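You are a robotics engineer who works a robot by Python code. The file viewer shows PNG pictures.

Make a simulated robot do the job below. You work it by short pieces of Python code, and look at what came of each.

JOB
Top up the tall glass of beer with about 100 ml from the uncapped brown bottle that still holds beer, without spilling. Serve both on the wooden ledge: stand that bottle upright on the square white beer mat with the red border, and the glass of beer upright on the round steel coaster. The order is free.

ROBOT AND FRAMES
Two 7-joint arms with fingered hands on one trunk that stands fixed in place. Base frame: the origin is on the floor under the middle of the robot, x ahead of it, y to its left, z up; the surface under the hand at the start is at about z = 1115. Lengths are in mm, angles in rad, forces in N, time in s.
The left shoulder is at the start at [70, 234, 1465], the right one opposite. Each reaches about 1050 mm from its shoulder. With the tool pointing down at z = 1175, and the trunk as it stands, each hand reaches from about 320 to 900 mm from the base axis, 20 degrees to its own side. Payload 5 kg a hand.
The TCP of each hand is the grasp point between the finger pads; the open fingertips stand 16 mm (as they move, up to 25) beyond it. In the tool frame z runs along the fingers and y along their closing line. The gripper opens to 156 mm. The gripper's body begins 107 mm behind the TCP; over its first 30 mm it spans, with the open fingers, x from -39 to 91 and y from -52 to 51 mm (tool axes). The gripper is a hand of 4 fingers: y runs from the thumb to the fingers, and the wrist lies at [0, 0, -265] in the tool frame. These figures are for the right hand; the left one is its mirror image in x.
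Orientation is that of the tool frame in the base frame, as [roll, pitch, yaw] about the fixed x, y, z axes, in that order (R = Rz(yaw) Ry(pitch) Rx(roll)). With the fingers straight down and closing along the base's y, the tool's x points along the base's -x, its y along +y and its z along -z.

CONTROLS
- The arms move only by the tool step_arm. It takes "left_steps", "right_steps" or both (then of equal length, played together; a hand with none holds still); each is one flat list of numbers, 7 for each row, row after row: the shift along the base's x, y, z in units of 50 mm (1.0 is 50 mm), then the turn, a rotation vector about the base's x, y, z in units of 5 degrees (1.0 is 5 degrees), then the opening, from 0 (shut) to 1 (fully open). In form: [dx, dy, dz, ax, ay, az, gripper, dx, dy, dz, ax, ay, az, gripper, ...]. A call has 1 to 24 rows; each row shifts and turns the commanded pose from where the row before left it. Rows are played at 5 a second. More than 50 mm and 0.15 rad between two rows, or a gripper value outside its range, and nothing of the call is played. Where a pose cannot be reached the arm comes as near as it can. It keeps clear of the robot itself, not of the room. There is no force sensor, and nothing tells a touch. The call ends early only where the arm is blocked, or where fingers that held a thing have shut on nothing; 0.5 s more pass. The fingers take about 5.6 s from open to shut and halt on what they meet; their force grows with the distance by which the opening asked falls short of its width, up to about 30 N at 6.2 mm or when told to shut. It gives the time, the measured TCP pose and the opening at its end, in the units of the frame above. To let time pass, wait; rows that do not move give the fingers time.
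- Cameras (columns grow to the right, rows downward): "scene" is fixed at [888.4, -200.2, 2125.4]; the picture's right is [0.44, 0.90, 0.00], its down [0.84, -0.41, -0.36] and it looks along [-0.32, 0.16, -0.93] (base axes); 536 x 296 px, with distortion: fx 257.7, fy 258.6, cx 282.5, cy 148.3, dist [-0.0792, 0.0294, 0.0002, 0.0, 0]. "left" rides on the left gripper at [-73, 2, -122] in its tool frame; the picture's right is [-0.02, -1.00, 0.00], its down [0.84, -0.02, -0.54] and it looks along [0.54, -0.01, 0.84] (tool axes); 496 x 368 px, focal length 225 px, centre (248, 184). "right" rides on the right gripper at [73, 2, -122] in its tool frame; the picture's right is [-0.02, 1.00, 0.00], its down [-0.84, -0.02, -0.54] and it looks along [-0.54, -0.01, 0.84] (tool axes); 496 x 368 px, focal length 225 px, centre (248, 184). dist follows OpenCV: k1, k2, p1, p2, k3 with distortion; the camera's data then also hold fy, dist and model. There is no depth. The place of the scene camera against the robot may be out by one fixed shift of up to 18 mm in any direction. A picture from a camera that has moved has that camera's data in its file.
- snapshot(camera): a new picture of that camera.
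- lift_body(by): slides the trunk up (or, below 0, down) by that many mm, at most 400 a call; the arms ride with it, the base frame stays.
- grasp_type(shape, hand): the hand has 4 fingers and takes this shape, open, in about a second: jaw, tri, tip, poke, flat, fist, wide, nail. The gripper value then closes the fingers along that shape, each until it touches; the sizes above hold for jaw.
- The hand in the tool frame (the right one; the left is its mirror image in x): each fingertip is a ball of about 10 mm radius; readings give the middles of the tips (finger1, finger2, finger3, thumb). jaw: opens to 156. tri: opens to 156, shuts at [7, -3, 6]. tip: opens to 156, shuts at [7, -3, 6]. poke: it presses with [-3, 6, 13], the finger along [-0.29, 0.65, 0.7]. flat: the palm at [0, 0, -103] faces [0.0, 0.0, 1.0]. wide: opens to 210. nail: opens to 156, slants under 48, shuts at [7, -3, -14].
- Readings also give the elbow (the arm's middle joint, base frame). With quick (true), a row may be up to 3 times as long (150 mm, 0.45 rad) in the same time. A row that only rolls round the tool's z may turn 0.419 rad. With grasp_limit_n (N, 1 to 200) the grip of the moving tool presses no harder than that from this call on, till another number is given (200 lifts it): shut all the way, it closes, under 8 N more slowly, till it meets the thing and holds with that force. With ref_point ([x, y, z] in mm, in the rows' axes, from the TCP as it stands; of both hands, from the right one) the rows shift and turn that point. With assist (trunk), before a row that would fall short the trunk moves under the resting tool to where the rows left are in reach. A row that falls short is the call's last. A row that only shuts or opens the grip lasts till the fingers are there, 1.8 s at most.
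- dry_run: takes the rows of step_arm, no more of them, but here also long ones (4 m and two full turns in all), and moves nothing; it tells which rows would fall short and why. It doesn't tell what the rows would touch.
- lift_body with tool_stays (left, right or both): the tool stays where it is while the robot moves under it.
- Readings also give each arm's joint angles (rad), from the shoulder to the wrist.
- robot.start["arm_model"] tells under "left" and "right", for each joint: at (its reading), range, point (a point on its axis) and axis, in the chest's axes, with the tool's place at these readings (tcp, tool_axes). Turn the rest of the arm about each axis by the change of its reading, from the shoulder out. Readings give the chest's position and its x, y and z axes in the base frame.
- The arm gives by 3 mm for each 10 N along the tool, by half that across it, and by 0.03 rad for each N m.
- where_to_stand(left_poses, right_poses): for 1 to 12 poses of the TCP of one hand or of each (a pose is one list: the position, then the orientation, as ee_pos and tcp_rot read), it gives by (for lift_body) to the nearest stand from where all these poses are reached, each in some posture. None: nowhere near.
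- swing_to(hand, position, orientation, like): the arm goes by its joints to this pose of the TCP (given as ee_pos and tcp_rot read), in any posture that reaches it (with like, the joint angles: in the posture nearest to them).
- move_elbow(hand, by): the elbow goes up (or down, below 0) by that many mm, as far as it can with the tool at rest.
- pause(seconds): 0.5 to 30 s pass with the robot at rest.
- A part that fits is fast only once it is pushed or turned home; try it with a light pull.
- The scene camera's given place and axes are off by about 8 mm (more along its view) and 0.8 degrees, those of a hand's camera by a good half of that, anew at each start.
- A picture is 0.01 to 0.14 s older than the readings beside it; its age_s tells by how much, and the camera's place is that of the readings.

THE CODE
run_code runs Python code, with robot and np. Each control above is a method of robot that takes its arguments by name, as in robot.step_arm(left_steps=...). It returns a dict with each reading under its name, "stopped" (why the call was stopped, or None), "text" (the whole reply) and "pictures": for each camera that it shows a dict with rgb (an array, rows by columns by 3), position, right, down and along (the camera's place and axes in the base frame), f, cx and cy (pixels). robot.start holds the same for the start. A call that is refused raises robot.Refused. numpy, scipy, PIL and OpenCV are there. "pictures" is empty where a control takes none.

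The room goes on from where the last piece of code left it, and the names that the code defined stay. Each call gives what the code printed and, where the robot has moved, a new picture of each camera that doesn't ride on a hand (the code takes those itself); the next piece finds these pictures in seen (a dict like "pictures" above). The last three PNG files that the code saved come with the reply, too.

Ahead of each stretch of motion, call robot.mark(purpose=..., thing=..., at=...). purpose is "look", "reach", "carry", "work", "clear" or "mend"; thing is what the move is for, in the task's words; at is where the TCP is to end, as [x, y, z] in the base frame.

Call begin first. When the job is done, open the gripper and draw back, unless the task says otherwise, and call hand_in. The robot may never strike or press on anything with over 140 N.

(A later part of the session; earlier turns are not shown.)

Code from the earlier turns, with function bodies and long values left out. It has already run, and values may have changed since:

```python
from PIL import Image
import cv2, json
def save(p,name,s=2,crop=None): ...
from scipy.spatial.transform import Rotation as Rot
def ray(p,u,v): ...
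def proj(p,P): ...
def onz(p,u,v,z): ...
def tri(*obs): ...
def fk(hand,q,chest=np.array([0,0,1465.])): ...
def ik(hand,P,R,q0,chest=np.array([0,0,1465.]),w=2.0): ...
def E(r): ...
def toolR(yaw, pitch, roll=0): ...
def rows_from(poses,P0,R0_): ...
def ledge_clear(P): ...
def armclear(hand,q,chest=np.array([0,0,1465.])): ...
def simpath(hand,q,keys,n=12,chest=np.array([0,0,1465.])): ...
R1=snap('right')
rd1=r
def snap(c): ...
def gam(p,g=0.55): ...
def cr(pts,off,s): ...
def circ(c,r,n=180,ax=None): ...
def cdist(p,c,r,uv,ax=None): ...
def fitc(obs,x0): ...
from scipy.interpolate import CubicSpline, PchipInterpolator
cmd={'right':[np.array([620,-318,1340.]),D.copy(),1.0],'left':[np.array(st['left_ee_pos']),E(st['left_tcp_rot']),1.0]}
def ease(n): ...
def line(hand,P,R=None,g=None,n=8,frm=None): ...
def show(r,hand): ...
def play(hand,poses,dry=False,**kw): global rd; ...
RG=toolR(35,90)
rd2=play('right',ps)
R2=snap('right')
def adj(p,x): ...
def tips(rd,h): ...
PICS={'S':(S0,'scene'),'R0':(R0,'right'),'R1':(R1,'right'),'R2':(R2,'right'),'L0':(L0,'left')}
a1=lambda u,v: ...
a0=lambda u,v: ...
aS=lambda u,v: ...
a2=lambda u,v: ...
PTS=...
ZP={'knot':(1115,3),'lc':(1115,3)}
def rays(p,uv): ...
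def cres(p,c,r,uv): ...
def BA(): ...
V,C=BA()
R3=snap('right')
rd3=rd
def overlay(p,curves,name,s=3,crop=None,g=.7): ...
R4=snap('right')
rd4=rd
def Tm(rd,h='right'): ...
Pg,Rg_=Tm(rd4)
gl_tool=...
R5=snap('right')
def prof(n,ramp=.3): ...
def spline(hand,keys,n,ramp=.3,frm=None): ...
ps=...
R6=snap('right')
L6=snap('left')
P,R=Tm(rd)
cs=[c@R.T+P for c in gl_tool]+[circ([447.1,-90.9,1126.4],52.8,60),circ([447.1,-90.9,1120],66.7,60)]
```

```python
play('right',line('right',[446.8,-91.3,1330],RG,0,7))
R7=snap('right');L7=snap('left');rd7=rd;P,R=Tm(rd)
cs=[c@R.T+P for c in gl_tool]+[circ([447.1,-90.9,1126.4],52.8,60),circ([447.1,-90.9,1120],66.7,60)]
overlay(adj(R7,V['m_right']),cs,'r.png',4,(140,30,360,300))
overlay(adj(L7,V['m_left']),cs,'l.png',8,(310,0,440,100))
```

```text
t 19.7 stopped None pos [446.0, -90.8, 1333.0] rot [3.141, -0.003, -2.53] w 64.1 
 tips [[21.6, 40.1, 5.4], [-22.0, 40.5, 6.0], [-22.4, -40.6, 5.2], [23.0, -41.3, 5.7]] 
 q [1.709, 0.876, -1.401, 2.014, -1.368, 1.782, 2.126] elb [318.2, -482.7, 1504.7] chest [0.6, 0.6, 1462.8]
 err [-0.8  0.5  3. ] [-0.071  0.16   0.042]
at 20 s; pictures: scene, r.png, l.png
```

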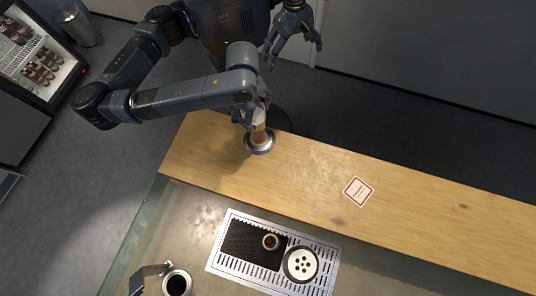

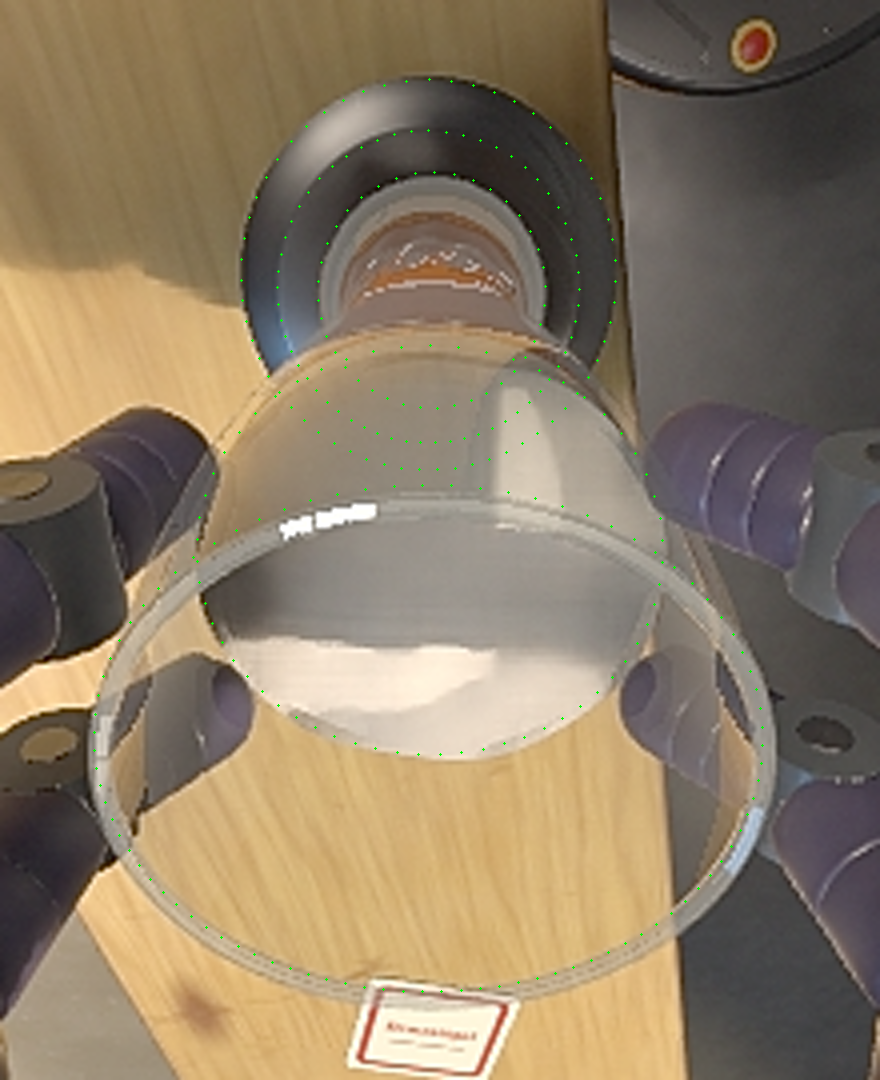

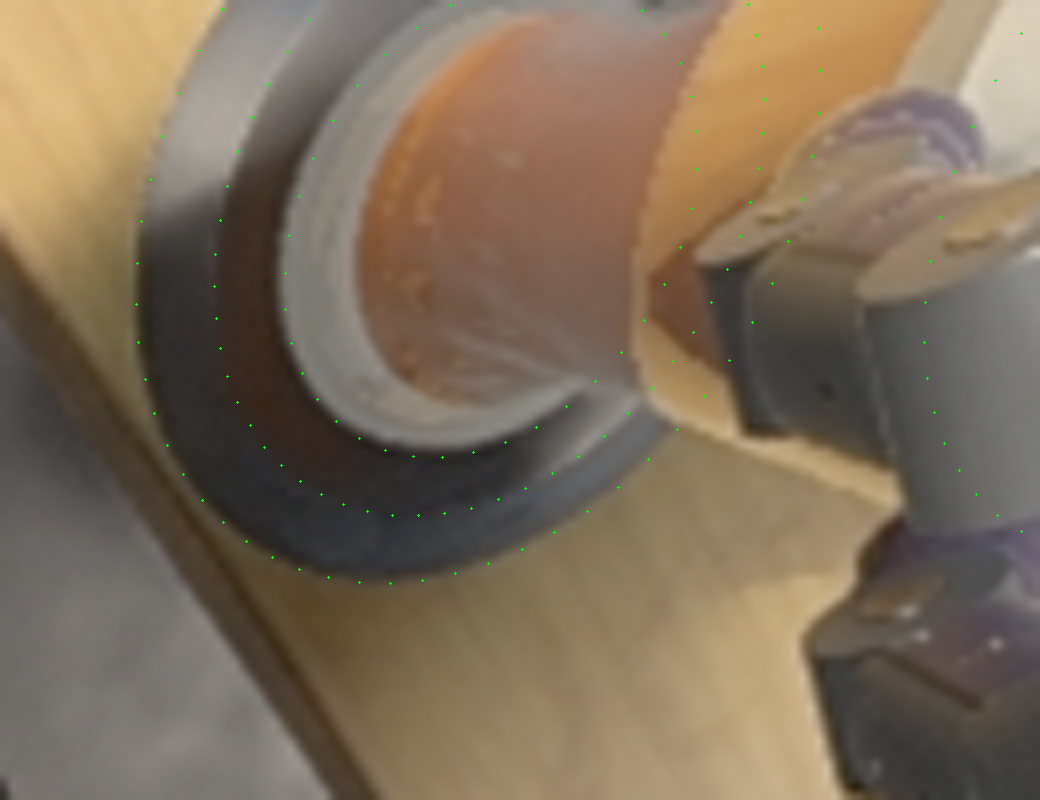

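```python
def toolpt(p,rd,u,v,x):
    P,R=Tm(rd);o,d=ray(adj(p,V['m_right']),u,v);o=(o-P)@R;d=d@R;return o+d*(x-o[0])/d[0]
for nm,p,r_,uv in (('156',R1,rd1,[(850,294),(935,398)]),('122',R2,rd2,[(825,293),(955,392)]),('96',R3,rd3,[(780,290),(922,385)]),('64',R4,rd4,[(728,288),(875,375)])):
    print(nm,toolpt(p,r_,uv[0][0]/2,uv[0][1]/2,33),toolpt(p,r_,uv[1][0]/2,uv[1][1]/2,35))
# rim shift
def shift(a,b,box):
    A=a['rgb'][box[1]:box[3],box[0]:box[2]].mean(2).astype(np.float32);B=b['rgb'][box[1]:box[3],box[0]:box[2]].mean(2).astype(np.float32)
    return cv2.findTransformECC(A,B,np.eye(2,3,dtype=np.float32),cv2.MOTION_TRANSLATION)[1][:,2]
print(shift(R4,R5,(205,148,290,168)),shift(R6,R7,(205,148,290,168)))
PICS['R3']=(R3,'right');PTS['mouth'].append(('R3',305+36.8,240+49.0))
PICS['R6']=(R6,'right')
for k,(us,vs),(u,v) in (('m1',(1068,526),(521,958)),('m2',(1123,570),(488,1049)),('m3',(1083,623),(349,1031)),('m4',(1027,578),(370,942))):
    PTS[k]=[('S',us/3,vs/3),('R6',140+u/4,30+v/4)];ZP[k]=(1118,3)
V,C=BA()
print('mat',np.mean([V['p_m%d'%i] for i in (1,2,3,4)],0))
bx=V['p_mouth'][:2]
prof_b=[(912,34),(940,34),(970,34),(1000,34),(1030,34),(1060,30),(1090,20),(1140,13)]
cs=[circ([*bx,z],r,60) for z,r in prof_b]
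overlay(C['R1'],cs,'a.png',12,(260,145,320,230));overlay(C['R0'],cs,'b.png',14,(245,195,295,270));overlay(C['R2'],cs,'c.png',8,(260,105,335,220))
```

```text
156 [ 33.     82.464 -23.462] [ 35.     66.493 -65.867]
122 [ 33.     75.908 -24.355] [ 35.     69.211 -65.913]
96 [ 33.     69.138 -18.11 ] [ 35.     68.126 -60.755]
64 [ 33.     58.973 -15.939] [ 35.     64.438 -57.577]
[-1.426 -0.07 ] [0.292 0.102]
rms 0.5510014749477516 max 2.381188664558267
m_scene [-4.5 -7.3 26.5  5.5  1.6 16.2] [5.  4.7 3.5 4.5 4.7 3.3]
m_right [-0.  -3.2 -0.1  6.7 -0.3 -3.4] [0.9 1.  1.3 1.8 2.  2.9]
m_left [-1.8  1.8  0.8  1.  -3.6 -0.8] [2.3 2.3 2.7 4.9 5.3 5.5]
n_R0 [-0.2  0.   0.   0.7 -1.7 -0.3] [0.5 0.5 0.5 1.1 1.3 1.4]
n_R1 [ 0.1 -0.   0.1 -0.   0.2 -0.4] [0.5 0.4 0.5 1.1 1.2 1.4]
n_R2 [-0.1 -0.2 -0.1  0.2  1.   0.5] [0.4 0.5 0.5 1.2 1.3 1.4]
n_L0 [-0.   0.   0.   0.1 -0.2 -0. ] [0.5 0.5 0.5 1.5 1.5 1.5]
n_R3 [ 0.1  0.  -0.  -0.1  0.2 -0. ] [0.5 0.5 0.5 1.5 1.5 1.5]
n_R6 [ 0.   0.1 -0.  -0.4  0.2  0. ] [0.5 0.5 0.5 1.4 1.4 1.5]
p_A [ 796.3 -510.6  906.4] [1.6 1.6 3.5]
p_B [ 624.5 -338.7  917.1] [1.6 1.5 8. ]
p_C [1154.  -155.6  903.9] [7.  3.1 6.8]
p_D [982.8  14.7 903.3] [2.3 2.6 3.6]
p_ht [ 945.  -135.9  902.1] [2.1 1.8 3.4]
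p_hr [ 976.3 -131.3  899. ] [2.3 1.8 3.4]
p_hb [ 989.2 -159.1  899.6] [2.4 1.9 3.7]
p_hc [ 963.6 -154.6  900.6] [2.2 1.9 3.6]
p_knot [ 878.9   28.3 1116.1] [2.2 1.9 2.1]
p_lc [ 380.9 -518.7 1114. ] [1.6 1.9 2.5]
p_mouth [ 824.8 -229.5 1139.5] [1.  1.1 1.5]
p_m1 [ 758.7  184.9 1114.1] [2.3 2.2 2.3]
p_m2 [ 842.6  218.1 1118.7] [2.6 2.4 2.1]
p_m3 [ 876.6  130.5 1119.4] [2.4 2.1 2. ]
p_m4 [ 794.2   96.4 1117.4] [2.3 2.  2. ]
a_glass [ 796.8 -332.8] [0.9 0.8]
a_coaster [447.1 -91.3] [1.1 1.2]
c_rim [1160.1   38.7] [1.5 0.3]
c_foam [1110.5   38. ] [1.6 0.3]
c_base [915.4  39.4] [2.5 0.4]
c_ctop [1126.9   52.8] [2.2 0.3]
c_cbot [1120.5   66.6] [2.2 0.4]
mat [ 818.046  157.471 1117.38 ]
at 20 s; pictures: a.png, b.png, c.png
```

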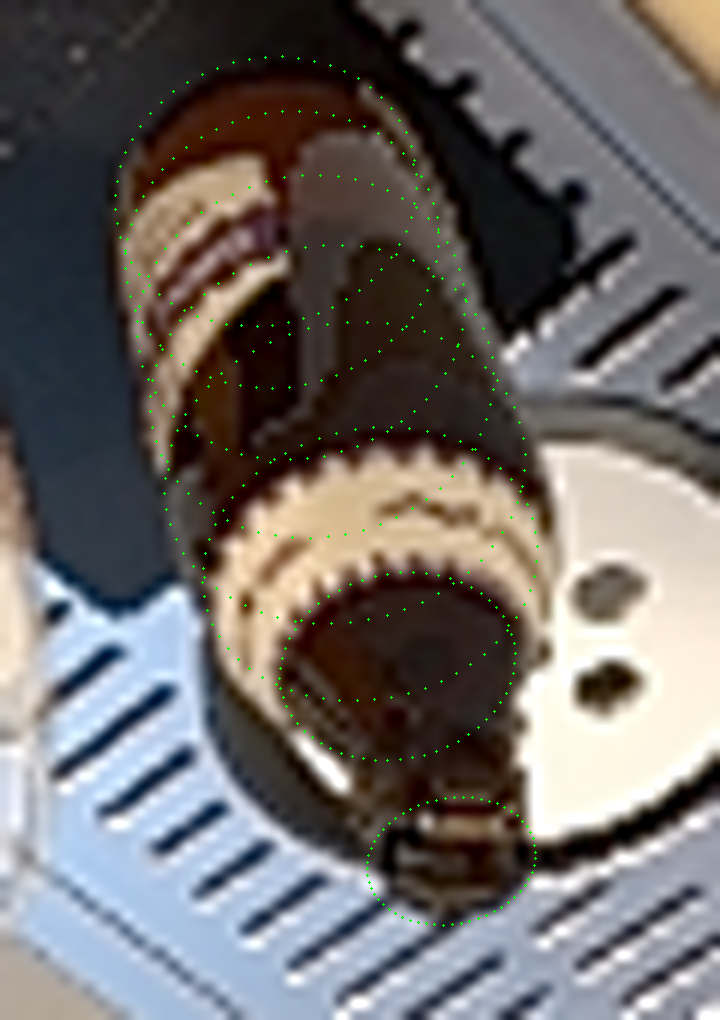

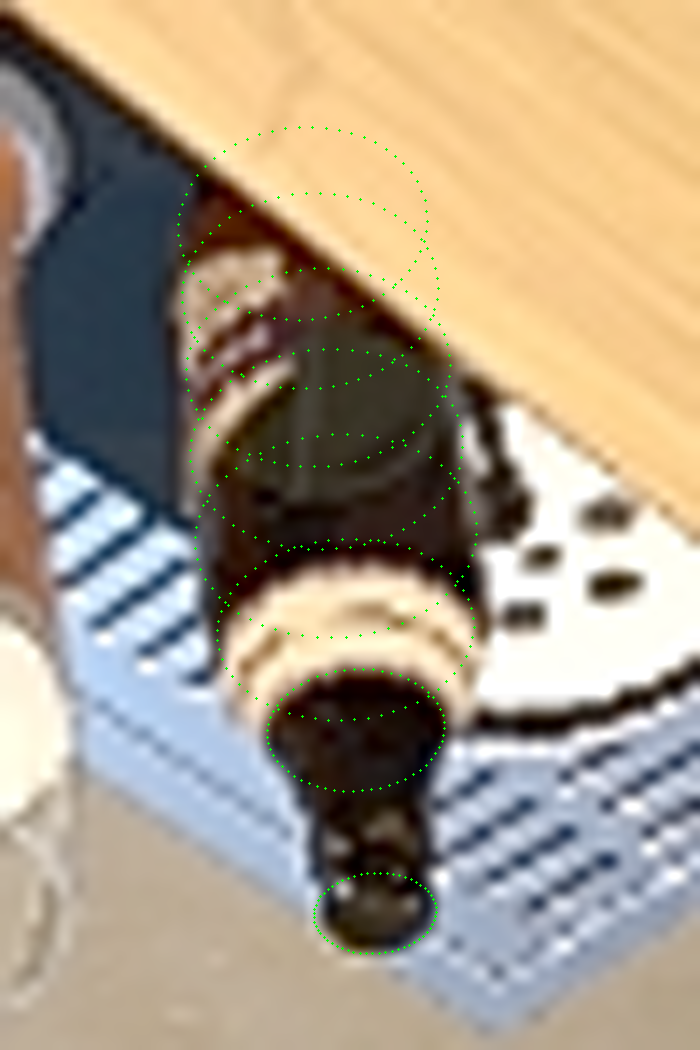

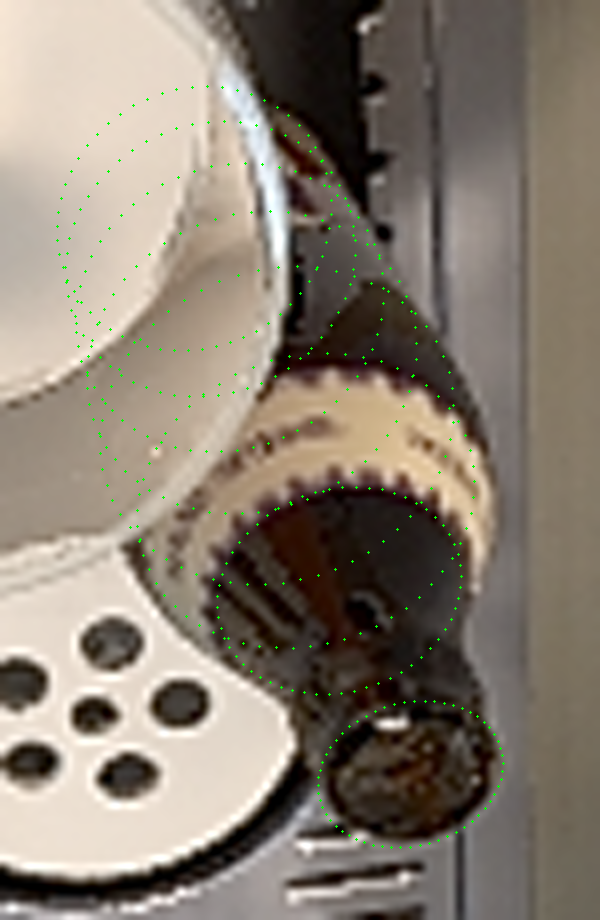

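```python
for n,uvs in (('R1',[(350/2,0),(720/2,392/2)]),('R0',[(272/2,214/2),(745/2,585/2),(580/2,0),(772/2,262/2)]),('R2',[(858/2,0),(812/2,275/2)])):
    for u,v in uvs:
        X=onz(C[n],u,v,1117);print(n,X,(X[0]-X[1])/2**.5)
print('post base',onz(C['R1'],200/2,243/2,905),'post top',tri((C['R1'],62/2,325/2),(C['S'],430/3,815/3)),tri((C['R1'],5/2,348/2),(C['S'],388/3,835/3)))
def ledge_clear(P):
    s=(P[0]-P[1])/2**.5; a=(P[0]+P[1])/2**.5
    ds=max(312-s,0,s-644); da=max(-100-a,0); dz=max(P[2]-1117,0)
    return np.sqrt(ds*ds+da*da+dz*dz)
q7=np.array(rd7['right_joint angles'])
for yaw,pit in ((55,25),(55,30),(60,25),(60,30),(65,30),(55,35)):
    RB=toolR(yaw,pit);G=np.array([824.8,-229.5,1015])-6*RB[:,2];print(yaw,pit)
    simpath('right',q7,[([447,-91,1415],RG),([640,-250,1340],toolR(50,60)),(G-110*RB[:,2]+[0,0,30],RB),(G,RB)],n=8,chest=np.array([0,0,1463.]))
```

```text
R1 [ 502.372 -400.74  1117.   ] 638.5969289568623
R1 [ 796.426 -111.277 1117.   ] 641.8434302381157
R0 [ 379.992 -516.907 1117.   ] 634.2030327057394
R0 [1033.344  136.446 1117.   ] 634.2027085038243
R0 [ 218.207 -220.827 1117.   ] 310.4438633077793
R0 [ 439.843    0.675 1117.   ] 310.5387035833048
R2 [ 634.16  -272.376 1117.   ] 641.0172374310278
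R2 [ 714.787 -188.392 1117.   ] 638.6440950743759
post base [ 706.212 -687.896  905.   ] post top (array([ 712.43 , -683.585, 1118.857]), [4.2, 4.2]) (array([ 718.08 , -718.948, 1143.759]), [0.0, 0.0])
55 25
[ 447.  -91. 1415.] [ 1.81  0.82 -1.33  1.91 -1.26  1.9   2.12] 0.0 elb [ 323. -469. 1533.] wr [ 447.  -91. 1680.] [356 390 226]
[ 640. -250. 1340.] [ 1.52  1.28 -1.31  1.73 -1.34  1.3   1.15] 0.0 elb [ 201. -561. 1465.] wr [ 555. -351. 1569.] [351 376 223]
[ 764. -316. 1094.] [ 0.79  1.06 -1.19  1.16 -0.41  0.79 -0.2 ] 0.0 elb [ 219. -525. 1331.] wr [ 627. -512. 1206.] [244 147  94]
[ 822. -234. 1018.] [ 0.83  0.73 -1.25  0.85 -0.41  0.77 -0.28] 0.0 elb [ 285. -446. 1280.] wr [ 684. -430. 1129.] [164  81 102]
55 30
[ 447.  -91. 1415.] [ 1.81  0.82 -1.33  1.91 -1.26  1.9   2.12] 0.0 elb [ 323. -469. 1533.] wr [ 447.  -91. 1680.] [356 390 226]
[ 640. -250. 1340.] [ 1.52  1.28 -1.31  1.73 -1.34  1.3   1.15] 0.0 elb [ 201. -561. 1465.] wr [ 555. -351. 1569.] [351 376 223]
[ 767. -312. 1103.] [ 0.86  1.07 -1.23  1.18 -0.55  0.79 -0.05] 0.0 elb [ 224. -528. 1345.] wr [ 636. -500. 1235.] [255 169  97]
[ 822. -234. 1018.] [ 0.87  0.75 -1.27  0.87 -0.55  0.75 -0.15] 0.0 elb [ 289. -451. 1291.] wr [ 690. -421. 1150.] [175  96 102]
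60 25
[ 447.  -91. 1415.] [ 1.81  0.82 -1.33  1.91 -1.26  1.9   2.12] 0.0 elb [ 323. -469. 1533.] wr [ 447.  -91. 1680.] [356 390 226]
[ 640. -250. 1340.] [ 1.52  1.28 -1.31  1.73 -1.34  1.3   1.15] 0.0 elb [ 201. -561. 1465.] wr [ 555. -351. 1569.] [351 376 223]
[ 772. -321. 1094.] [ 0.85  0.98 -1.21  1.   -0.44  0.95 -0.23] 0.0 elb [ 243. -509. 1325.] wr [ 652. -528. 1206.] [226 153 101]
[ 822. -234. 1018.] [ 0.87  0.66 -1.26  0.69 -0.43  0.92 -0.32] 0.0 elb [ 303. -426. 1281.] wr [ 702. -442. 1129.] [164  87 103]
60 30
[ 447.  -91. 1415.] [ 1.81  0.82 -1.33  1.91 -1.26  1.9   2.12] 0.0 elb [ 323. -469. 1533.] wr [ 447.  -91. 1680.] [356 390 226]
[ 640. -250. 1340.] [ 1.52  1.28 -1.31  1.73 -1.34  1.3   1.15] 0.0 elb [ 201. -561. 1465.] wr [ 555. -351. 1569.] [351 376 223]
[ 775. -316. 1103.] [ 0.9   1.   -1.24  1.04 -0.57  0.93 -0.1 ] 0.0 elb [ 246. -513. 1338.] wr [ 660. -515. 1235.] [238 173 102]
[ 822. -234. 1018.] [ 0.91  0.69 -1.28  0.74 -0.55  0.89 -0.21] 0.0 elb [ 305. -433. 1291.] wr [ 708. -432. 1150.] [174 102 103]
65 30
[ 447.  -91. 1415.] [ 1.81  0.82 -1.33  1.91 -1.26  1.9   2.12] 0.0 elb [ 323. -469. 1533.] wr [ 447.  -91. 1680.] [356 390 226]
[ 640. -250. 1340.] [ 1.52  1.28 -1.31  1.73 -1.34  1.3   1.15] 0.0 elb [ 201. -561. 1465.] wr [ 555. -351. 1569.] [351 376 223]
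[ 782. -321. 1103.] [ 0.96  0.91 -1.24  0.87 -0.59  1.09 -0.16] 0.0 elb [ 272. -492. 1333.] wr [ 685. -528. 1235.] [223 176 108]
[ 823. -234. 1018.] [ 0.95  0.6  -1.28  0.56 -0.56  1.04 -0.27] 0.0 elb [ 325. -407. 1291.] wr [ 726. -442. 1150.] [174 106 103]
55 35
[ 447.  -91. 1415.] [ 1.81  0.82 -1.33  1.91 -1.26  1.9   2.12] 0.0 elb [ 323. -469. 1533.] wr [ 447.  -91. 1680.] [356 390 226]
[ 640. -250. 1340.] [ 1.52  1.28 -1.31  1.73 -1.34  1.3   1.15] 0.0 elb [ 201. -561. 1465.] wr [ 555. -351. 1569.] [351 376 223]
[ 770. -307. 1112.] [ 0.94  1.08 -1.27  1.19 -0.7   0.8   0.1 ] 0.0 elb [ 233. -528. 1357.] wr [ 646. -485. 1263.] [263 190  99]
[ 822. -234. 1018.] [ 0.92  0.76 -1.3   0.88 -0.68  0.75 -0.01] 0.0 elb [ 295. -453. 1302.] wr [ 698. -411. 1170.] [185 111 102]
at 20 s; pictures: none, as the robot has not moved
```

```python
def handmodel(w=110,side=1):
    S=[];ty=w/2+9;jy=np.interp(w,[30,64,96,122,156],[48,59,69,76,83])
    for sx in (-22,22):
        for sy in (-1,1):
            ch=np.array([[sx,ty*sy,6,10],[sx,jy*sy,-19,13],[sx,67*sy,-61,16],[sx,36*sy,-118,18]],float)
            for a,b in zip(ch[:-1],ch[1:]): S+=[a+(b-a)*t for t in np.linspace(0,1,5)]
    S+=[[0,0,-145,45],[73*side,0,-125,20],[50*side,0,-135,20],[0,0,-185,45],[0,0,-225,58],[0,0,-265,62]]
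    return np.array(S,float)
def cylclear(P,c,r,z0,z1): return np.hypot(max(np.hypot(P[0]-c[0],P[1]-c[1])-r,0),max(P[2]-z1,z0-P[2],0))
def hclear(P,R,w,fn,side=1):
    S=handmodel(w,side);X=S[:,:3]@R.T+P;return round(min(fn(x)-r for x,r in zip(X,S[:,3])))
def hh(pr,pl):
    A=handmodel(pr[2]*156 or 60,1);B=handmodel(pl[2]*156,-1);X=A[:,:3]@pr[1].T+pr[0];Y=B[:,:3]@pl[1].T+pl[0]
    return round((np.linalg.norm(X[:,None]-Y[None],axis=2)-A[:,3,None]-B[None,:,3]).min())
GL=np.array([447.5,-90.5]);gfn=lambda x:cylclear(x,GL,41.5,1126,1376)
bfn=lambda x:min(cylclear(x,bx,35.3,912,1060),cylclear(x,bx,25,912,1090),cylclear(x,bx,15,912,1140))
robot.mark(purpose='clear',thing='tall glass of beer',at=[447,-91,1412])
P=np.array([446.8,-91.3,1328.7])
play('right',[(P,RG,0),(P,RG,105/156)])
R8=snap('right');rd8=rd
RB=toolR(58,30);GB=np.array([824.8,-229.5,1015])-6*RB[:,2];g=108/156
ps=spline('right',[([448,-92,1385],RG,g),([475,-115,1422],toolR(37,87),g),([570,-200,1405],toolR(45,72),g),([700,-300,1265],toolR(54,45),g),(GB-105*RB[:,2]+[0,0,20],RB,g)],20,.25)
for p in ps: print(p[0].round(),hclear(p[0],p[1],108,gfn),hclear(p[0],p[1],108,ledge_clear),hclear(p[0],p[1],108,bfn),hh(p,cmd['left']))
play('right',ps,dry=True)
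overlay(adj(R8,V['m_right']),[circ([*GL,1375],38.7,90),circ([*GL,1325],38,60),circ([*GL,1130],39.5,40)],'r.png',4,(140,30,360,300))
```

```text
t 22.0 stopped None pos [446.4, -90.7, 1330.4] rot [3.141, -0.003, -2.53] w 101.9 
 tips [[21.5, 61.8, 5.4], [-22.1, 62.1, 7.0], [-22.2, -62.2, 6.6], [21.5, -62.0, 6.2]] 
 q [1.703, 0.878, -1.405, 2.014, -1.375, 1.777, 2.122] elb [317.0, -484.2, 1503.2] chest [0.2, 0.7, 1462.7]
 err [-0.4  0.6  1.7] [-0.071  0.16   0.042]
[ 447.  -91. 1331.] 15 198 363 49
[ 447.  -91. 1342.] 15 209 369 44
[ 447.  -92. 1367.] 14 234 382 36
[ 453.  -97. 1402.] 16 268 396 42
[ 481. -121. 1422.] 28 287 385 76
[ 511. -148. 1419.] 24 283 359 115
[ 542. -176. 1413.] 25 275 333 156
[ 571. -201. 1405.] 53 265 310 193
[ 598. -224. 1391.] 80 249 286 229
[ 624. -248. 1368.] 112 225 257 266
[ 649. -270. 1340.] 143 195 226 303
[ 672. -287. 1308.] 172 162 194 339
[ 694. -298. 1274.] 196 128 163 371
[ 714. -303. 1241.] 214 94 134 399
[ 733. -307. 1202.] 231 61 105 430
[ 750. -309. 1161.] 247 40 83 462
[ 763. -311. 1126.] 258 37 76 490
[ 770. -311. 1102.] 264 40 71 508
[ 773. -311. 1092.] 267 41 69 516
[ 774. -311. 1090.] 268 41 68 517
max step 44.40552367222473 0.10032328735276817
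every row is in reach
right fingertips at the last pose, as now bent (base frame): [[718.0, -283.0, 1068.0], [730.0, -264.0, 1106.0], [835.0, -330.0, 1106.0], [823.0, -349.0, 1068.0]]
at 22 s; pictures: scene, r.png
```

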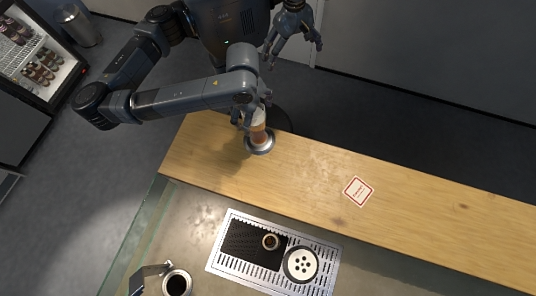

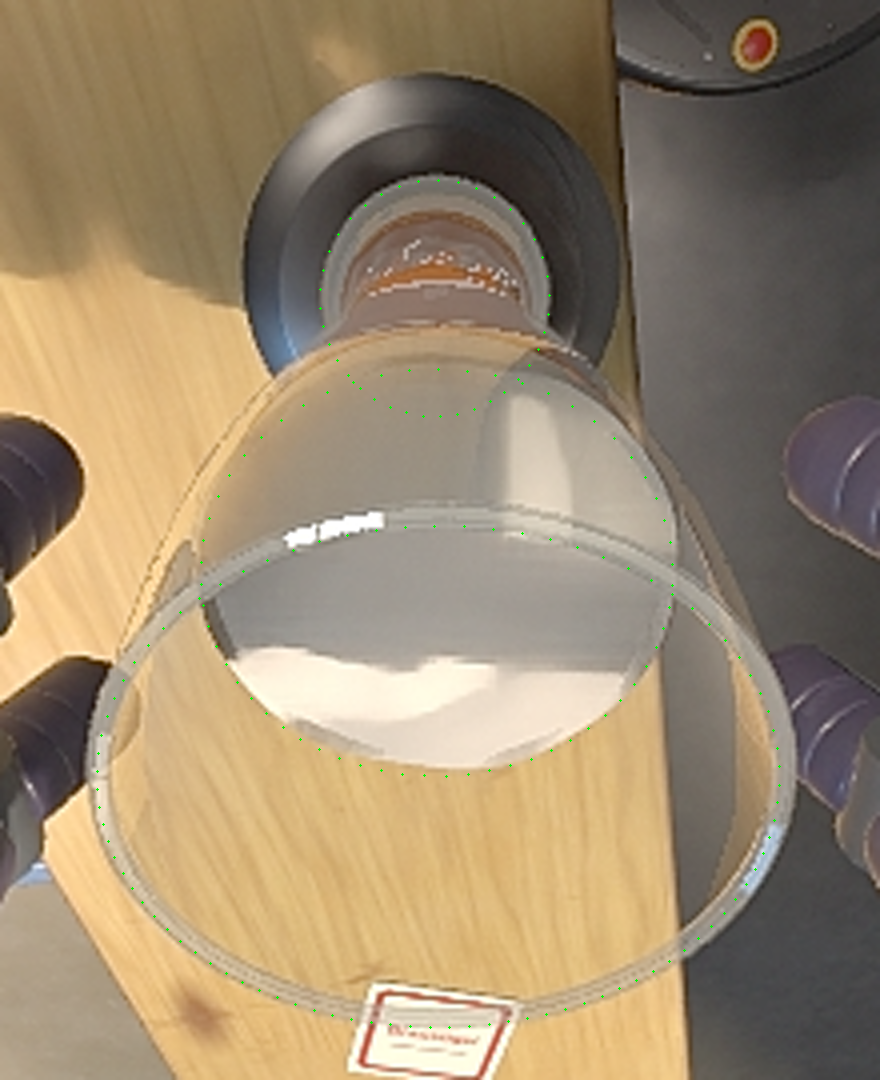

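```python
robot.mark(purpose='reach',thing='uncapped brown bottle that holds beer',at=[float(x) for x in GB.round()])
ps=spline('right',[([447.5,-91.5,1390],RG,g),([475,-115,1430],toolR(37,87),g),([570,-200,1412],toolR(45,72),g),([702,-302,1268],toolR(54,45),g),(GB-105*RB[:,2]+[0,0,20],RB,g)],21,.25)
play('right',ps)
R9=snap('right');rd9=rd
prof_b=[(912,35),(1000,35),(1045,35),(1090,20),(1140,12)]
overlay(adj(R9,V['m_right']),[circ([*bx,z],r,60) for z,r in prof_b],'r.png',2,g=.6)
```

```text
t 26.7 stopped None pos [772.7, -308.9, 1090.8] rot [-3.14, 1.048, -2.129] w 104.4 
 tips [[21.5, 63.2, 5.4], [-20.9, 62.6, 6.2], [-22.2, -62.2, 6.6], [21.0, -62.5, 6.2]] 
 q [0.918, 1.019, -1.312, 1.087, -0.499, 0.848, -0.124] elb [241.8, -516.0, 1343.5] chest [0.7, -1.0, 1465.7]
 err [-1.159  2.122  0.3  ] [ 0.015 -0.063 -0.062]
at 27 s; pictures: scene, r.png
```

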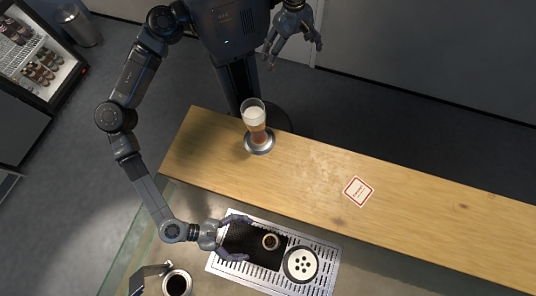

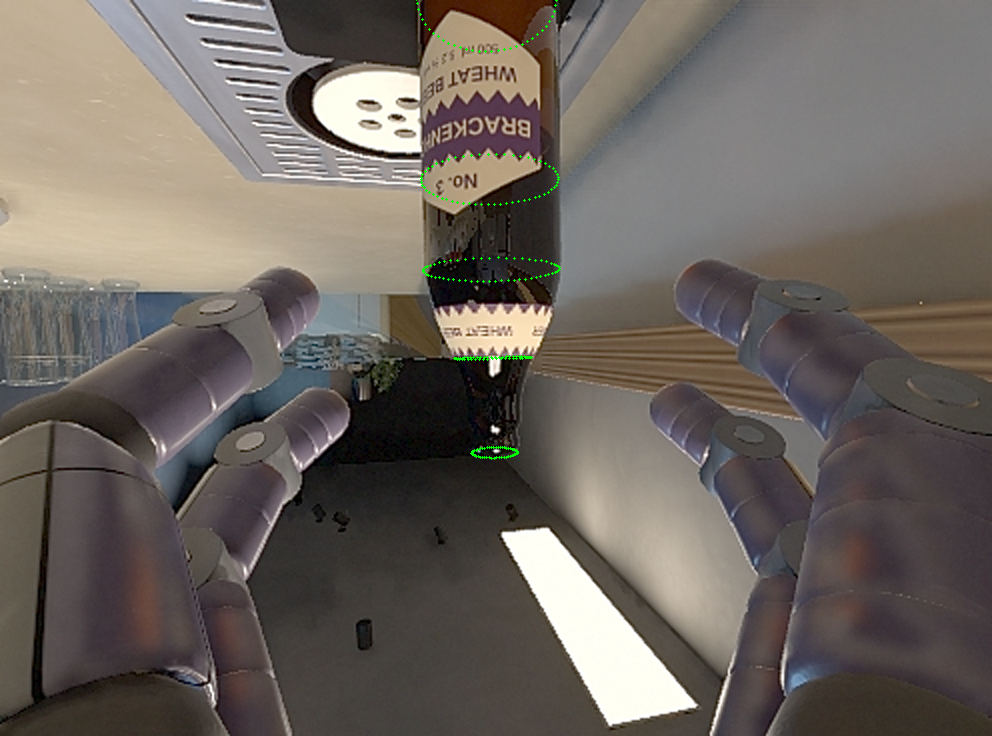

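```python
S9=seen['scene']
def rect(p,c,ax,h0,h1,w,s=5,g=.5,grid=True):
    # resample picture on the plane through the axis that faces the camera
    c=np.array(c,float);ax=np.array(ax,float);v=c-p['position'];e=np.cross(v,ax);e/=np.linalg.norm(e)
    hs=np.arange(h1,h0,-1/s);ws=np.arange(-w,w,1/s)
    X=c+hs[:,None,None]*ax+ws[None,:,None]*e;uv=(proj(p,X.reshape(-1,3))-.5).reshape(len(hs),len(ws),2).astype(np.float32)
    a=cv2.remap(gam(p,g),uv[...,0],uv[...,1],cv2.INTER_CUBIC)
    if grid:
        for h in range(int(np.ceil(h0/10))*10,int(h1),10):
            y=int((h1-h)*s);cv2.line(a,(0,y),(14,y),(0,255,0),1);cv2.line(a,(a.shape[1]-14,y),(a.shape[1],y),(0,255,0),1);cv2.putText(a,str(h),(16,y+4),0,.4,(0,255,0))
        for x in range(-int(w//10)*10,int(w),10): cv2.line(a,(int((x+w)*s),0),(int((x+w)*s),24 if x==0 else 10),(0,255,0),1)
    return a
c9=adj(R9,V['m_right']);print(c9['position'])
Image.fromarray(np.hstack([rect(c9,[*bx,0],[0,0,1],900,1150,55,5,.45),rect(C['R0'],[*bx,0],[0,0,1],900,1150,55,5,.45)])).save('a.png')
```

```text
[ 696.189 -427.413 1084.482]
at 27 s; pictures: a.png
```

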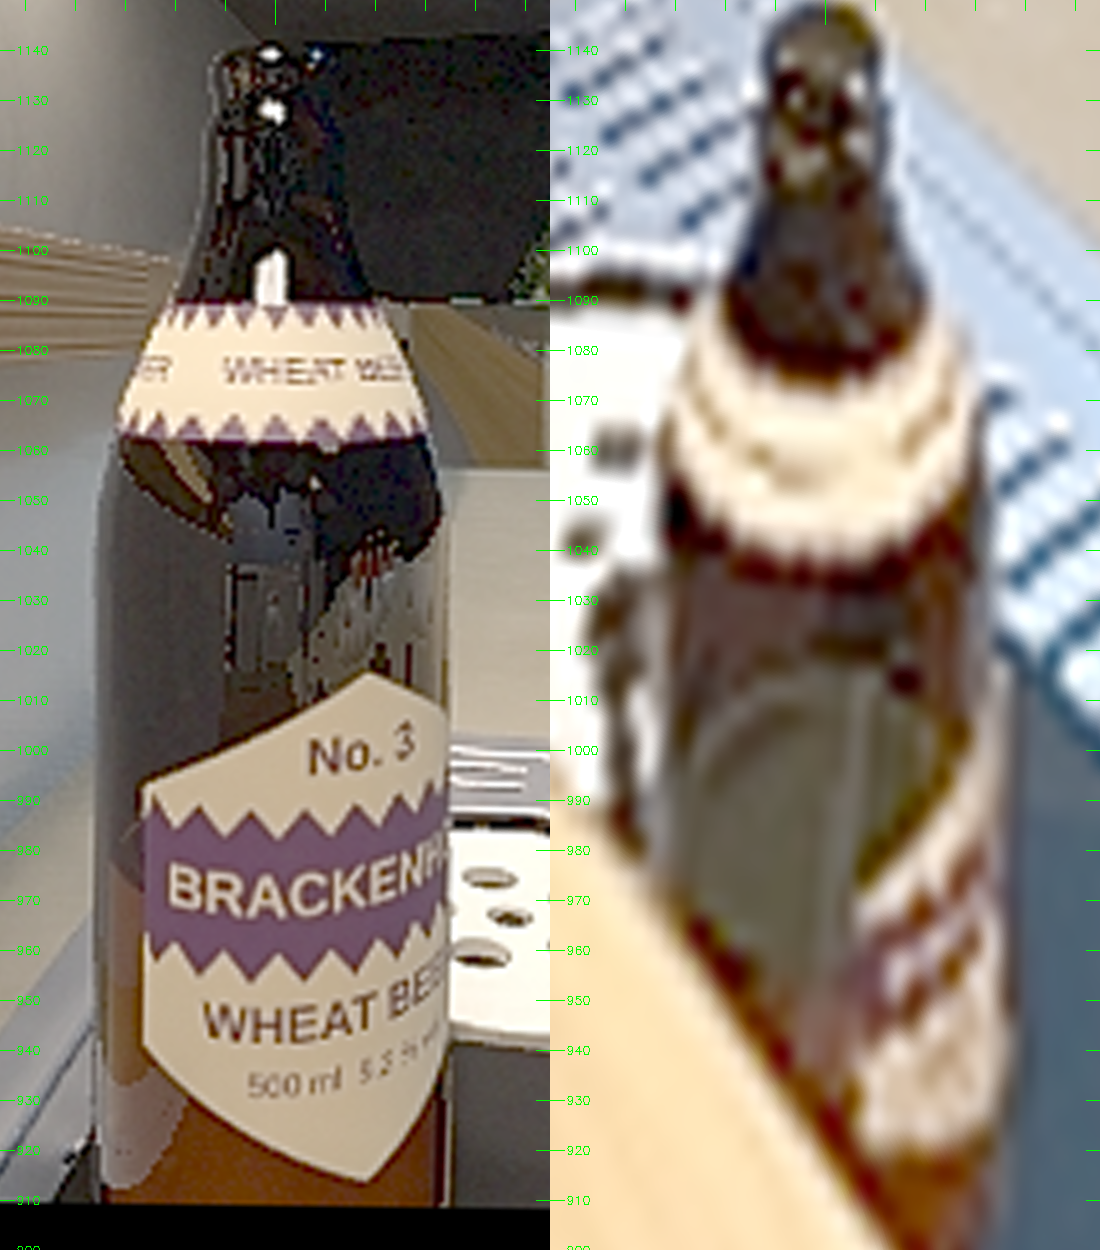

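```python
ps=line('right',GB+[0,-0.5,0],RB,100/156,7)
print([(hclear(p[0],p[1],104,ledge_clear),hclear(p[0],p[1],100,bfn)) for p in ps])
play('right',ps)
R10=snap('right');rd10=rd
overlay(adj(R10,V['m_right']),[circ([*bx,z],r,60) for z,r in prof_b+[(1064,31)]],'r.png',2,g=.6)
print(armclear('right',np.array(rd['right_joint angles'])))
```

```text
[(41, 62), (38, 51), (34, 33), (30, 19), (26, 14), (23, 14), (22, 14)]
t 28.5 stopped None pos [821.8, -234.0, 1018.4] rot [-3.141, 1.045, -2.13] w 99.0 
 tips [[22.5, 58.5, 6.2], [-21.8, 58.9, 7.6], [-21.7, -59.5, 5.8], [22.2, -60.1, 7.2]] 
 q [0.913, 0.724, -1.335, 0.801, -0.492, 0.817, -0.202] elb [297.8, -442.7, 1296.1] chest [0.7, -1.0, 1465.7]
 err [-0.246  0.407  0.4  ] [-0.116  0.052 -0.069]
[180, 102, 102]
at 28 s; pictures: scene, r.png
```

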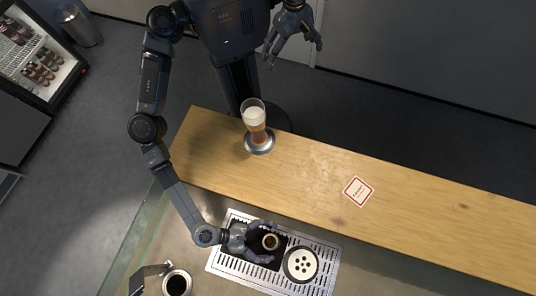

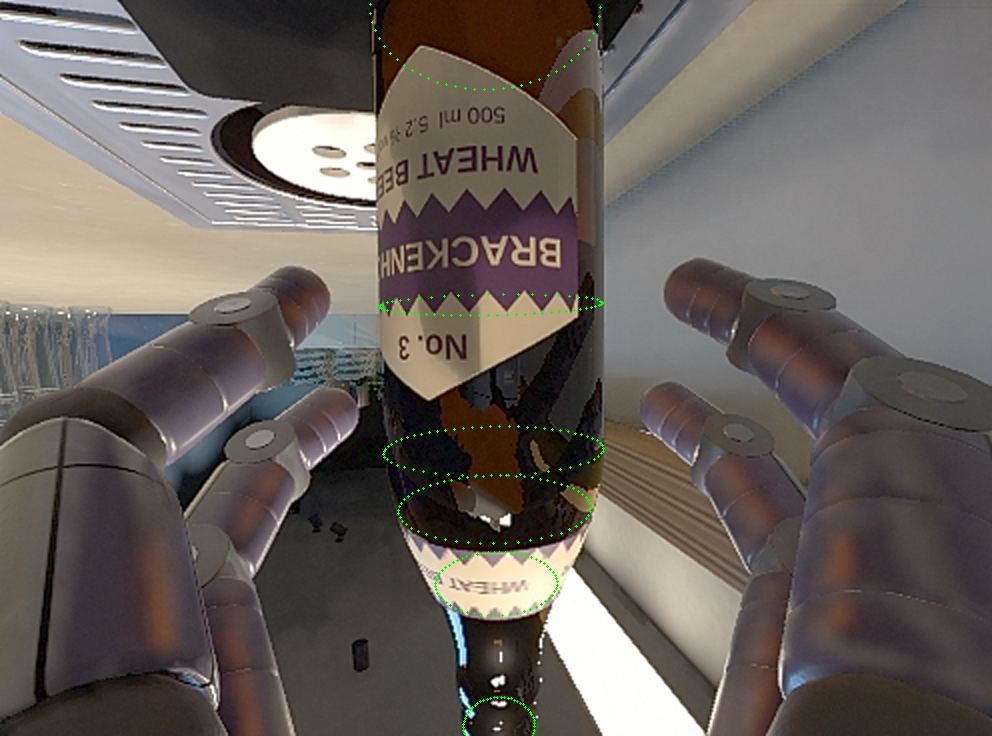

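```python
P,R,_=cmd['right']
play('right',[(P,R,0.0)],grasp_limit_n=26)
R11=snap('right');rd11=rd
bcs=[circ([*bx,z],r,60) for z,r in prof_b+[(1064,31)]]
overlay(adj(R11,V['m_right']),bcs,'r.png',2,g=.6)
```

```text
t 30.7 stopped None pos [821.8, -233.8, 1018.5] rot [-3.141, 1.042, -2.128] w 58.3 
 tips [[21.8, 37.1, 5.5], [-23.1, 37.8, 6.2], [-21.3, -38.0, 5.8], [22.6, -38.6, 5.4]] 
 q [0.915, 0.726, -1.339, 0.806, -0.496, 0.813, -0.197] elb [297.2, -438.8, 1298.3] chest [1.0, -0.9, 1465.7]
 err [-0.246  0.607  0.5  ] [-0.262  0.143  0.045]
at 31 s; pictures: scene, r.png
```

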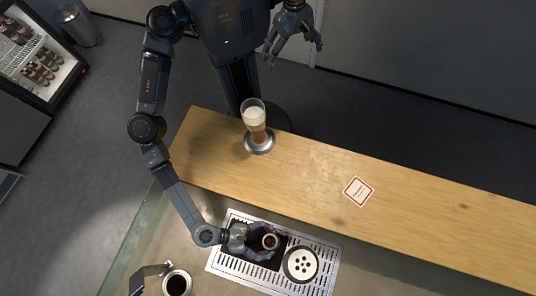

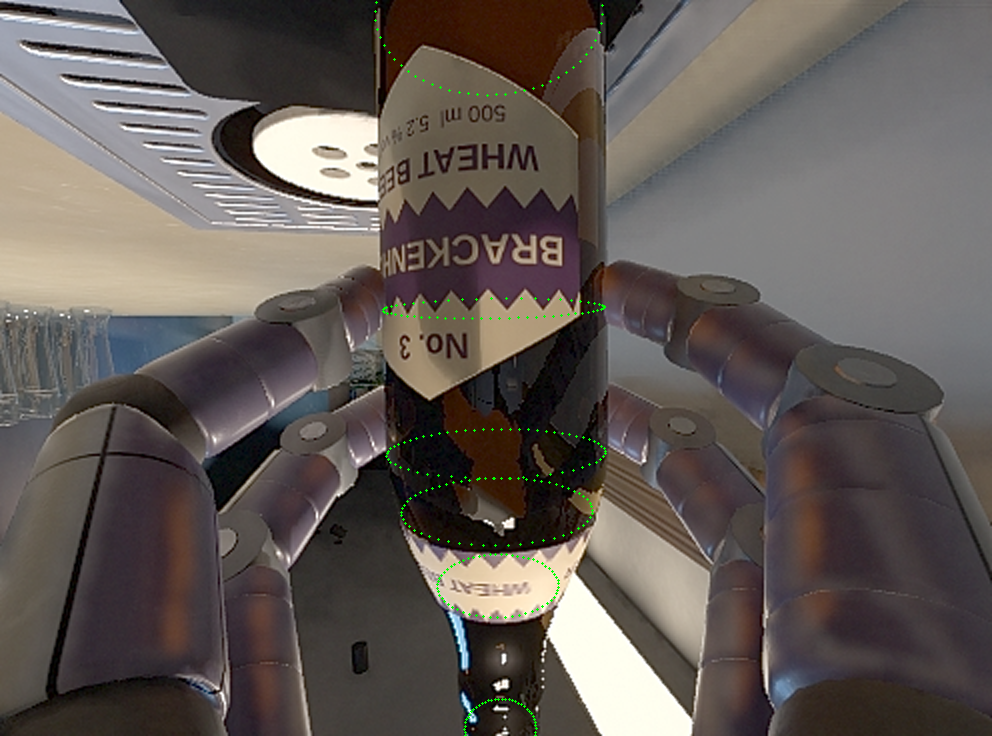

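```python
Pb,Rb=Tm(rd11)
u_t=Rb.T@[0,0,1.];m_t=Rb.T@(np.array([*bx,1140.])-Pb);print(u_t,m_t)
BP=np.array([(0,11.5),(10,13),(22,14),(32,14.5),(42,17.5),(50,20.5),(76,31),(88,34.3),(100,35.3),(225,35.3),(228,33)])
def bottle_pts(P,R,n=24):
    m=P+R@m_t;u=R@u_t
    return np.concatenate([circ(m-u*s,np.interp(s,*BP.T),n,u) for s in np.r_[np.arange(0,100,5),np.arange(100,229,16)]])
def bclear(P,R,fn): return round(min(fn(x) for x in bottle_pts(P,R)),1)
PSI=76;dvec=np.array([np.cos(np.radians(PSI+90)),np.sin(np.radians(PSI+90)),0]);tax=np.cross([0,0,1.],dvec)
def pourpose(tilt,off,zm):
    R=Rot.from_rotvec(tax*np.radians(tilt)).as_matrix()@toolR(PSI,30)
    return (np.array([*GL,zm])+off*dvec-R@m_t,R,0.0)
for k in [(0,-135,1420),(20,-95,1425),(45,-50,1425),(65,-22,1418),(78,-13,1408),(85,-12,1403),(90,-12,1400),(96,-12,1398)]:
    p=pourpose(*k);print(k,p[0].round(),bclear(p[0],p[1],gfn),hclear(p[0],p[1],60,gfn))
q=simpath('right',np.array(rd11['right_joint angles']),[([822,-240,1260],RB)]+[pourpose(*k)[:2] for k in [(0,-135,1420),(45,-50,1425),(78,-13,1408),(96,-12,1398)]])
RL=toolR(-88,47,180)
camL=np.array([*GL,1398])-262*np.array([np.cos(np.radians(-88)),np.sin(np.radians(-88)),0])
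PL=camL-RL@[-73,2,-122];print(PL,camL)
psl=line('left',PL,RL,1.0,20)
print([(hclear(p[0],p[1],156,gfn,-1)) for p in psl])
simpath('left',np.array(rd11['left_joint angles']),[(PL,RL)])
play('left',psl,dry=True)
print([hh(pourpose(*k),psl[-1]) for k in [(0,-135,1420),(45,-50,1425),(78,-13,1408),(96,-12,1398)]])
```

```text
[-0.863 -0.    -0.504] [-107.532   -0.348  -56.8  ]
(0, -135, 1420) [ 577. -128. 1298.] 58.2 22
(20, -95, 1425) [ 579. -128. 1311.] 50.6 14
(45, -50, 1425) [ 578. -128. 1339.] 26.1 13
(65, -22, 1418) [ 574. -127. 1366.] 13.9 17
(78, -13, 1408) [ 574. -127. 1382.] 10.1 26
(85, -12, 1403) [ 575. -127. 1392.] 9.6 33
(90, -12, 1400) [ 576. -127. 1400.] 9.7 38
(96, -12, 1398) [ 575. -127. 1410.] 10.2 43
[ 822. -240. 1260.] [ 1.25  0.99 -1.39  1.16 -0.69  0.87  0.26] 0.0 elb [ 281. -509. 1402.] wr [ 701. -434. 1392.] [191 118 101]
[ 577. -128. 1298.] [ 1.19  1.39 -1.37  1.93 -0.71  0.83  0.32] 0.0 elb [ 159. -574. 1437.] wr [ 522. -350. 1431.] [297 284 157]
[ 578. -128. 1339.] [ 1.14  1.59 -1.38  2.22 -0.71  0.33 -0.36] 0.0 elb [  94. -586. 1461.] wr [ 432. -328. 1432.] [348 315 185]
[ 574. -127. 1382.] [ 2.25  1.75 -2.57  2.51  0.43 -0.02 -2.15] 3.3 elb [  51. -582. 1414.] wr [ 393. -320. 1412.] [347 295 225]
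[ 575. -127. 1410.] [ 2.29  1.78 -2.57  2.51  0.87  0.11 -2.85] 19.4 elb [  47. -581. 1409.] wr [ 406. -338. 1400.] [345 283 269]
[ 445.122   34.901 1358.561] [ 438.356  171.34  1398.   ]
[93, 91, 87, 82, 76, 71, 67, 60, 53, 49, 47, 49, 53, 60, 67, 73, 79, 83, 85, 84]
[ 445.   35. 1359.] [-0.33  2.11  0.35  2.25 -0.46  0.77  0.42] 0.0 elb [ 161.  529. 1636.] wr [ 439.  215. 1552.] [552 462 243]
max step 10.955751190218823 0.135623932430468
every row is in reach
left fingertips at the last pose, as now bent (base frame): [[357.0, 44.0, 1340.0], [358.0, 12.0, 1370.0], [534.0, 18.0, 1370.0], [533.0, 50.0, 1340.0]]
[112, 110, 107, 111]
at 31 s; pictures: scene
```

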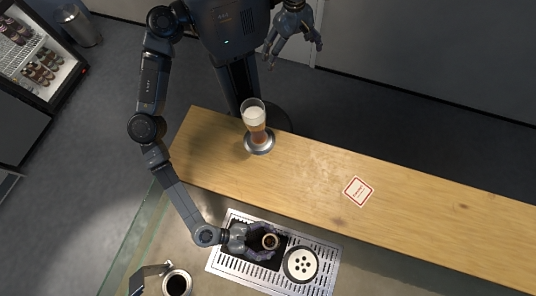

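```python
def setpour(dy,psi):
    global PSI,dvec,tax
    PSI=psi;dvec=np.array([np.cos(np.radians(dy)),np.sin(np.radians(dy)),0]);tax=np.cross([0,0,1.],dvec)
KS=[(0,-150,1425),(45,-58,1428),(78,-13,1408),(96,-12,1398)]
for dy,psi in ((180,90),(180,105),(190,100),(190,112),(200,110)):
    setpour(dy,psi);print(dy,psi,[(bclear(*pourpose(*k)[:2],gfn),hclear(*pourpose(*k)[:2],60,gfn),hh(pourpose(*k),psl[-1])) for k in KS])
    q=simpath('right',np.array(rd11['right_joint angles']),[([822,-240,1260],RB)]+[pourpose(*k)[:2] for k in KS])
```

```text
180 90 [(np.float64(73.1), 36, 92), (np.float64(34.3), 19, 88), (np.float64(10.0), 26, 82), (np.float64(10.2), 43, 83)]
[ 822. -240. 1260.] [ 1.25  0.99 -1.39  1.16 -0.69  0.87  0.26] 0.0 elb [ 281. -509. 1402.] wr [ 701. -434. 1392.] [191 118 101]
[ 597.  -95. 1303.] [ 1.24  1.16 -1.37  1.7  -0.7   1.07  0.21] 0.0 elb [ 232. -543. 1417.] wr [ 597. -324. 1436.] [295 283 159]
[ 591.  -95. 1342.] [ 1.06  1.4  -1.24  2.04 -0.64  0.59 -0.51] 0.0 elb [ 153. -575. 1431.] wr [ 498. -324. 1435.] [327 307 190]
[ 579.  -95. 1382.] [ 0.76  1.54 -1.08  2.3   0.14  0.29 -1.8 ] 0.0 elb [ 109. -584. 1447.] wr [ 450. -324. 1410.] [346 293 228]
[ 580.  -95. 1410.] [ 0.7   1.54 -1.02  2.37  0.65  0.32 -2.57] 0.0 elb [ 107. -584. 1448.] wr [ 449. -324. 1397.] [352 280 268]
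180 105 [(np.float64(72.9), 45, 101), (np.float64(34.3), 34, 93), (np.float64(9.9), 37, 88), (np.float64(10.2), 50, 93)]
[ 822. -240. 1260.] [ 1.25  0.99 -1.39  1.16 -0.69  0.87  0.26] 0.0 elb [ 281. -509. 1402.] wr [ 701. -434. 1392.] [191 118 101]
[ 598.  -95. 1303.] [ 1.28  1.   -1.38  1.48 -0.67  1.35  0.05] 0.0 elb [ 280. -512. 1409.] wr [ 658. -316. 1436.] [293 283 159]
[ 592.  -95. 1343.] [ 1.2   1.28 -1.25  1.88 -0.83  0.9  -0.41] 0.0 elb [ 196. -561. 1428.] wr [ 540. -316. 1478.] [303 299 190]
[ 580.  -95. 1384.] [ 1.06  1.48 -1.17  2.15 -0.69  0.49 -1.01] 0.0 elb [ 129. -581. 1446.] wr [ 463. -316. 1469.] [342 330 229]
[ 580.  -95. 1412.] [ 0.94  1.55 -1.14  2.27 -0.27  0.28 -1.71] 0.0 elb [ 109. -584. 1454.] wr [ 443. -316. 1457.] [351 338 269]
190 100 [(np.float64(73.4), 36, 75), (np.float64(34.3), 19, 71), (np.float64(10.0), 26, 63), (np.float64(10.1), 43, 62)]
[ 822. -240. 1260.] [ 1.25  0.99 -1.39  1.16 -0.69  0.87  0.26] 0.0 elb [ 281. -509. 1402.] wr [ 701. -434. 1392.] [191 118 101]
[ 596.  -69. 1303.] [ 1.27  1.02 -1.38  1.58 -0.69  1.22  0.13] 0.0 elb [ 273. -517. 1409.] wr [ 635. -295. 1436.] [294 283 158]
[ 590.  -70. 1342.] [ 1.05  1.27 -1.2   1.92 -0.64  0.77 -0.57] 0.0 elb [ 192. -560. 1409.] wr [ 537. -312. 1435.] [304 298 190]
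[ 578.  -72. 1382.] [ 0.7   1.38 -0.95  2.12 -0.24  0.52 -1.47] 0.0 elb [ 145. -573. 1405.] wr [ 491. -320. 1410.] [332 290 228]
[ 579.  -72. 1410.] [ 0.48  1.33 -0.76  2.15 -0.04  0.51 -1.96] 0.0 elb [ 140. -569. 1382.] wr [ 489. -320. 1397.] [325 272 268]
190 112 [(np.float64(73.2), 43, 82), (np.float64(34.3), 31, 71), (np.float64(9.9), 35, 71), (np.float64(10.1), 49, 71)]
[ 822. -240. 1260.] [ 1.25  0.99 -1.39  1.16 -0.69  0.87  0.26] 0.0 elb [ 281. -509. 1402.] wr [ 701. -434. 1392.] [191 118 101]
[ 597.  -69. 1303.] [ 1.31  0.89 -1.4   1.4  -0.68  1.44  0.01] 0.0 elb [ 310. -486. 1407.] wr [ 682. -281. 1436.] [291 283 158]
[ 590.  -70. 1343.] [ 1.18  1.17 -1.23  1.8  -0.77  0.99 -0.52] 0.0 elb [ 227. -545. 1413.] wr [ 570. -301. 1470.] [293 293 190]
[ 578.  -72. 1383.] [ 0.95  1.36 -1.07  2.05 -0.59  0.63 -1.16] 0.0 elb [ 162. -571. 1419.] wr [ 500. -314. 1457.] [324 311 229]
[ 579.  -72. 1411.] [ 0.76  1.39 -0.93  2.14 -0.33  0.49 -1.68] 0.0 elb [ 144. -575. 1415.] wr [ 484. -316. 1445.] [340 312 269]
200 110 [(np.float64(73.3), 36, 59), (np.float64(34.3), 19, 55), (np.float64(10.0), 26, 45), (np.float64(10.1), 43, 41)]
[ 822. -240. 1260.] [ 1.25  0.99 -1.39  1.16 -0.69  0.87  0.26] 0.0 elb [ 281. -509. 1402.] wr [ 701. -434. 1392.] [191 118 101]
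[ 590.  -44. 1303.] [ 1.3   0.89 -1.4   1.46 -0.69  1.36  0.06] 0.0 elb [ 309. -486. 1405.] wr [ 668. -259. 1436.] [290 283 157]
[ 584.  -46. 1342.] [ 1.07  1.14 -1.18  1.8  -0.65  0.94 -0.61] 0.0 elb [ 230. -539. 1391.] wr [ 575. -293. 1435.] [290 285 190]
[ 573.  -50. 1382.] [ 0.75  1.22 -0.95  1.97 -0.4   0.73 -1.35] 0.0 elb [ 182. -555. 1373.] wr [ 530. -309. 1410.] [300 269 228]
[ 574.  -49. 1410.] [ 0.58  1.17 -0.79  1.99 -0.28  0.72 -1.74] 0.0 elb [ 177. -548. 1345.] wr [ 529. -310. 1397.] [280 246 268]
at 31 s; pictures: none, as the robot has not moved
```

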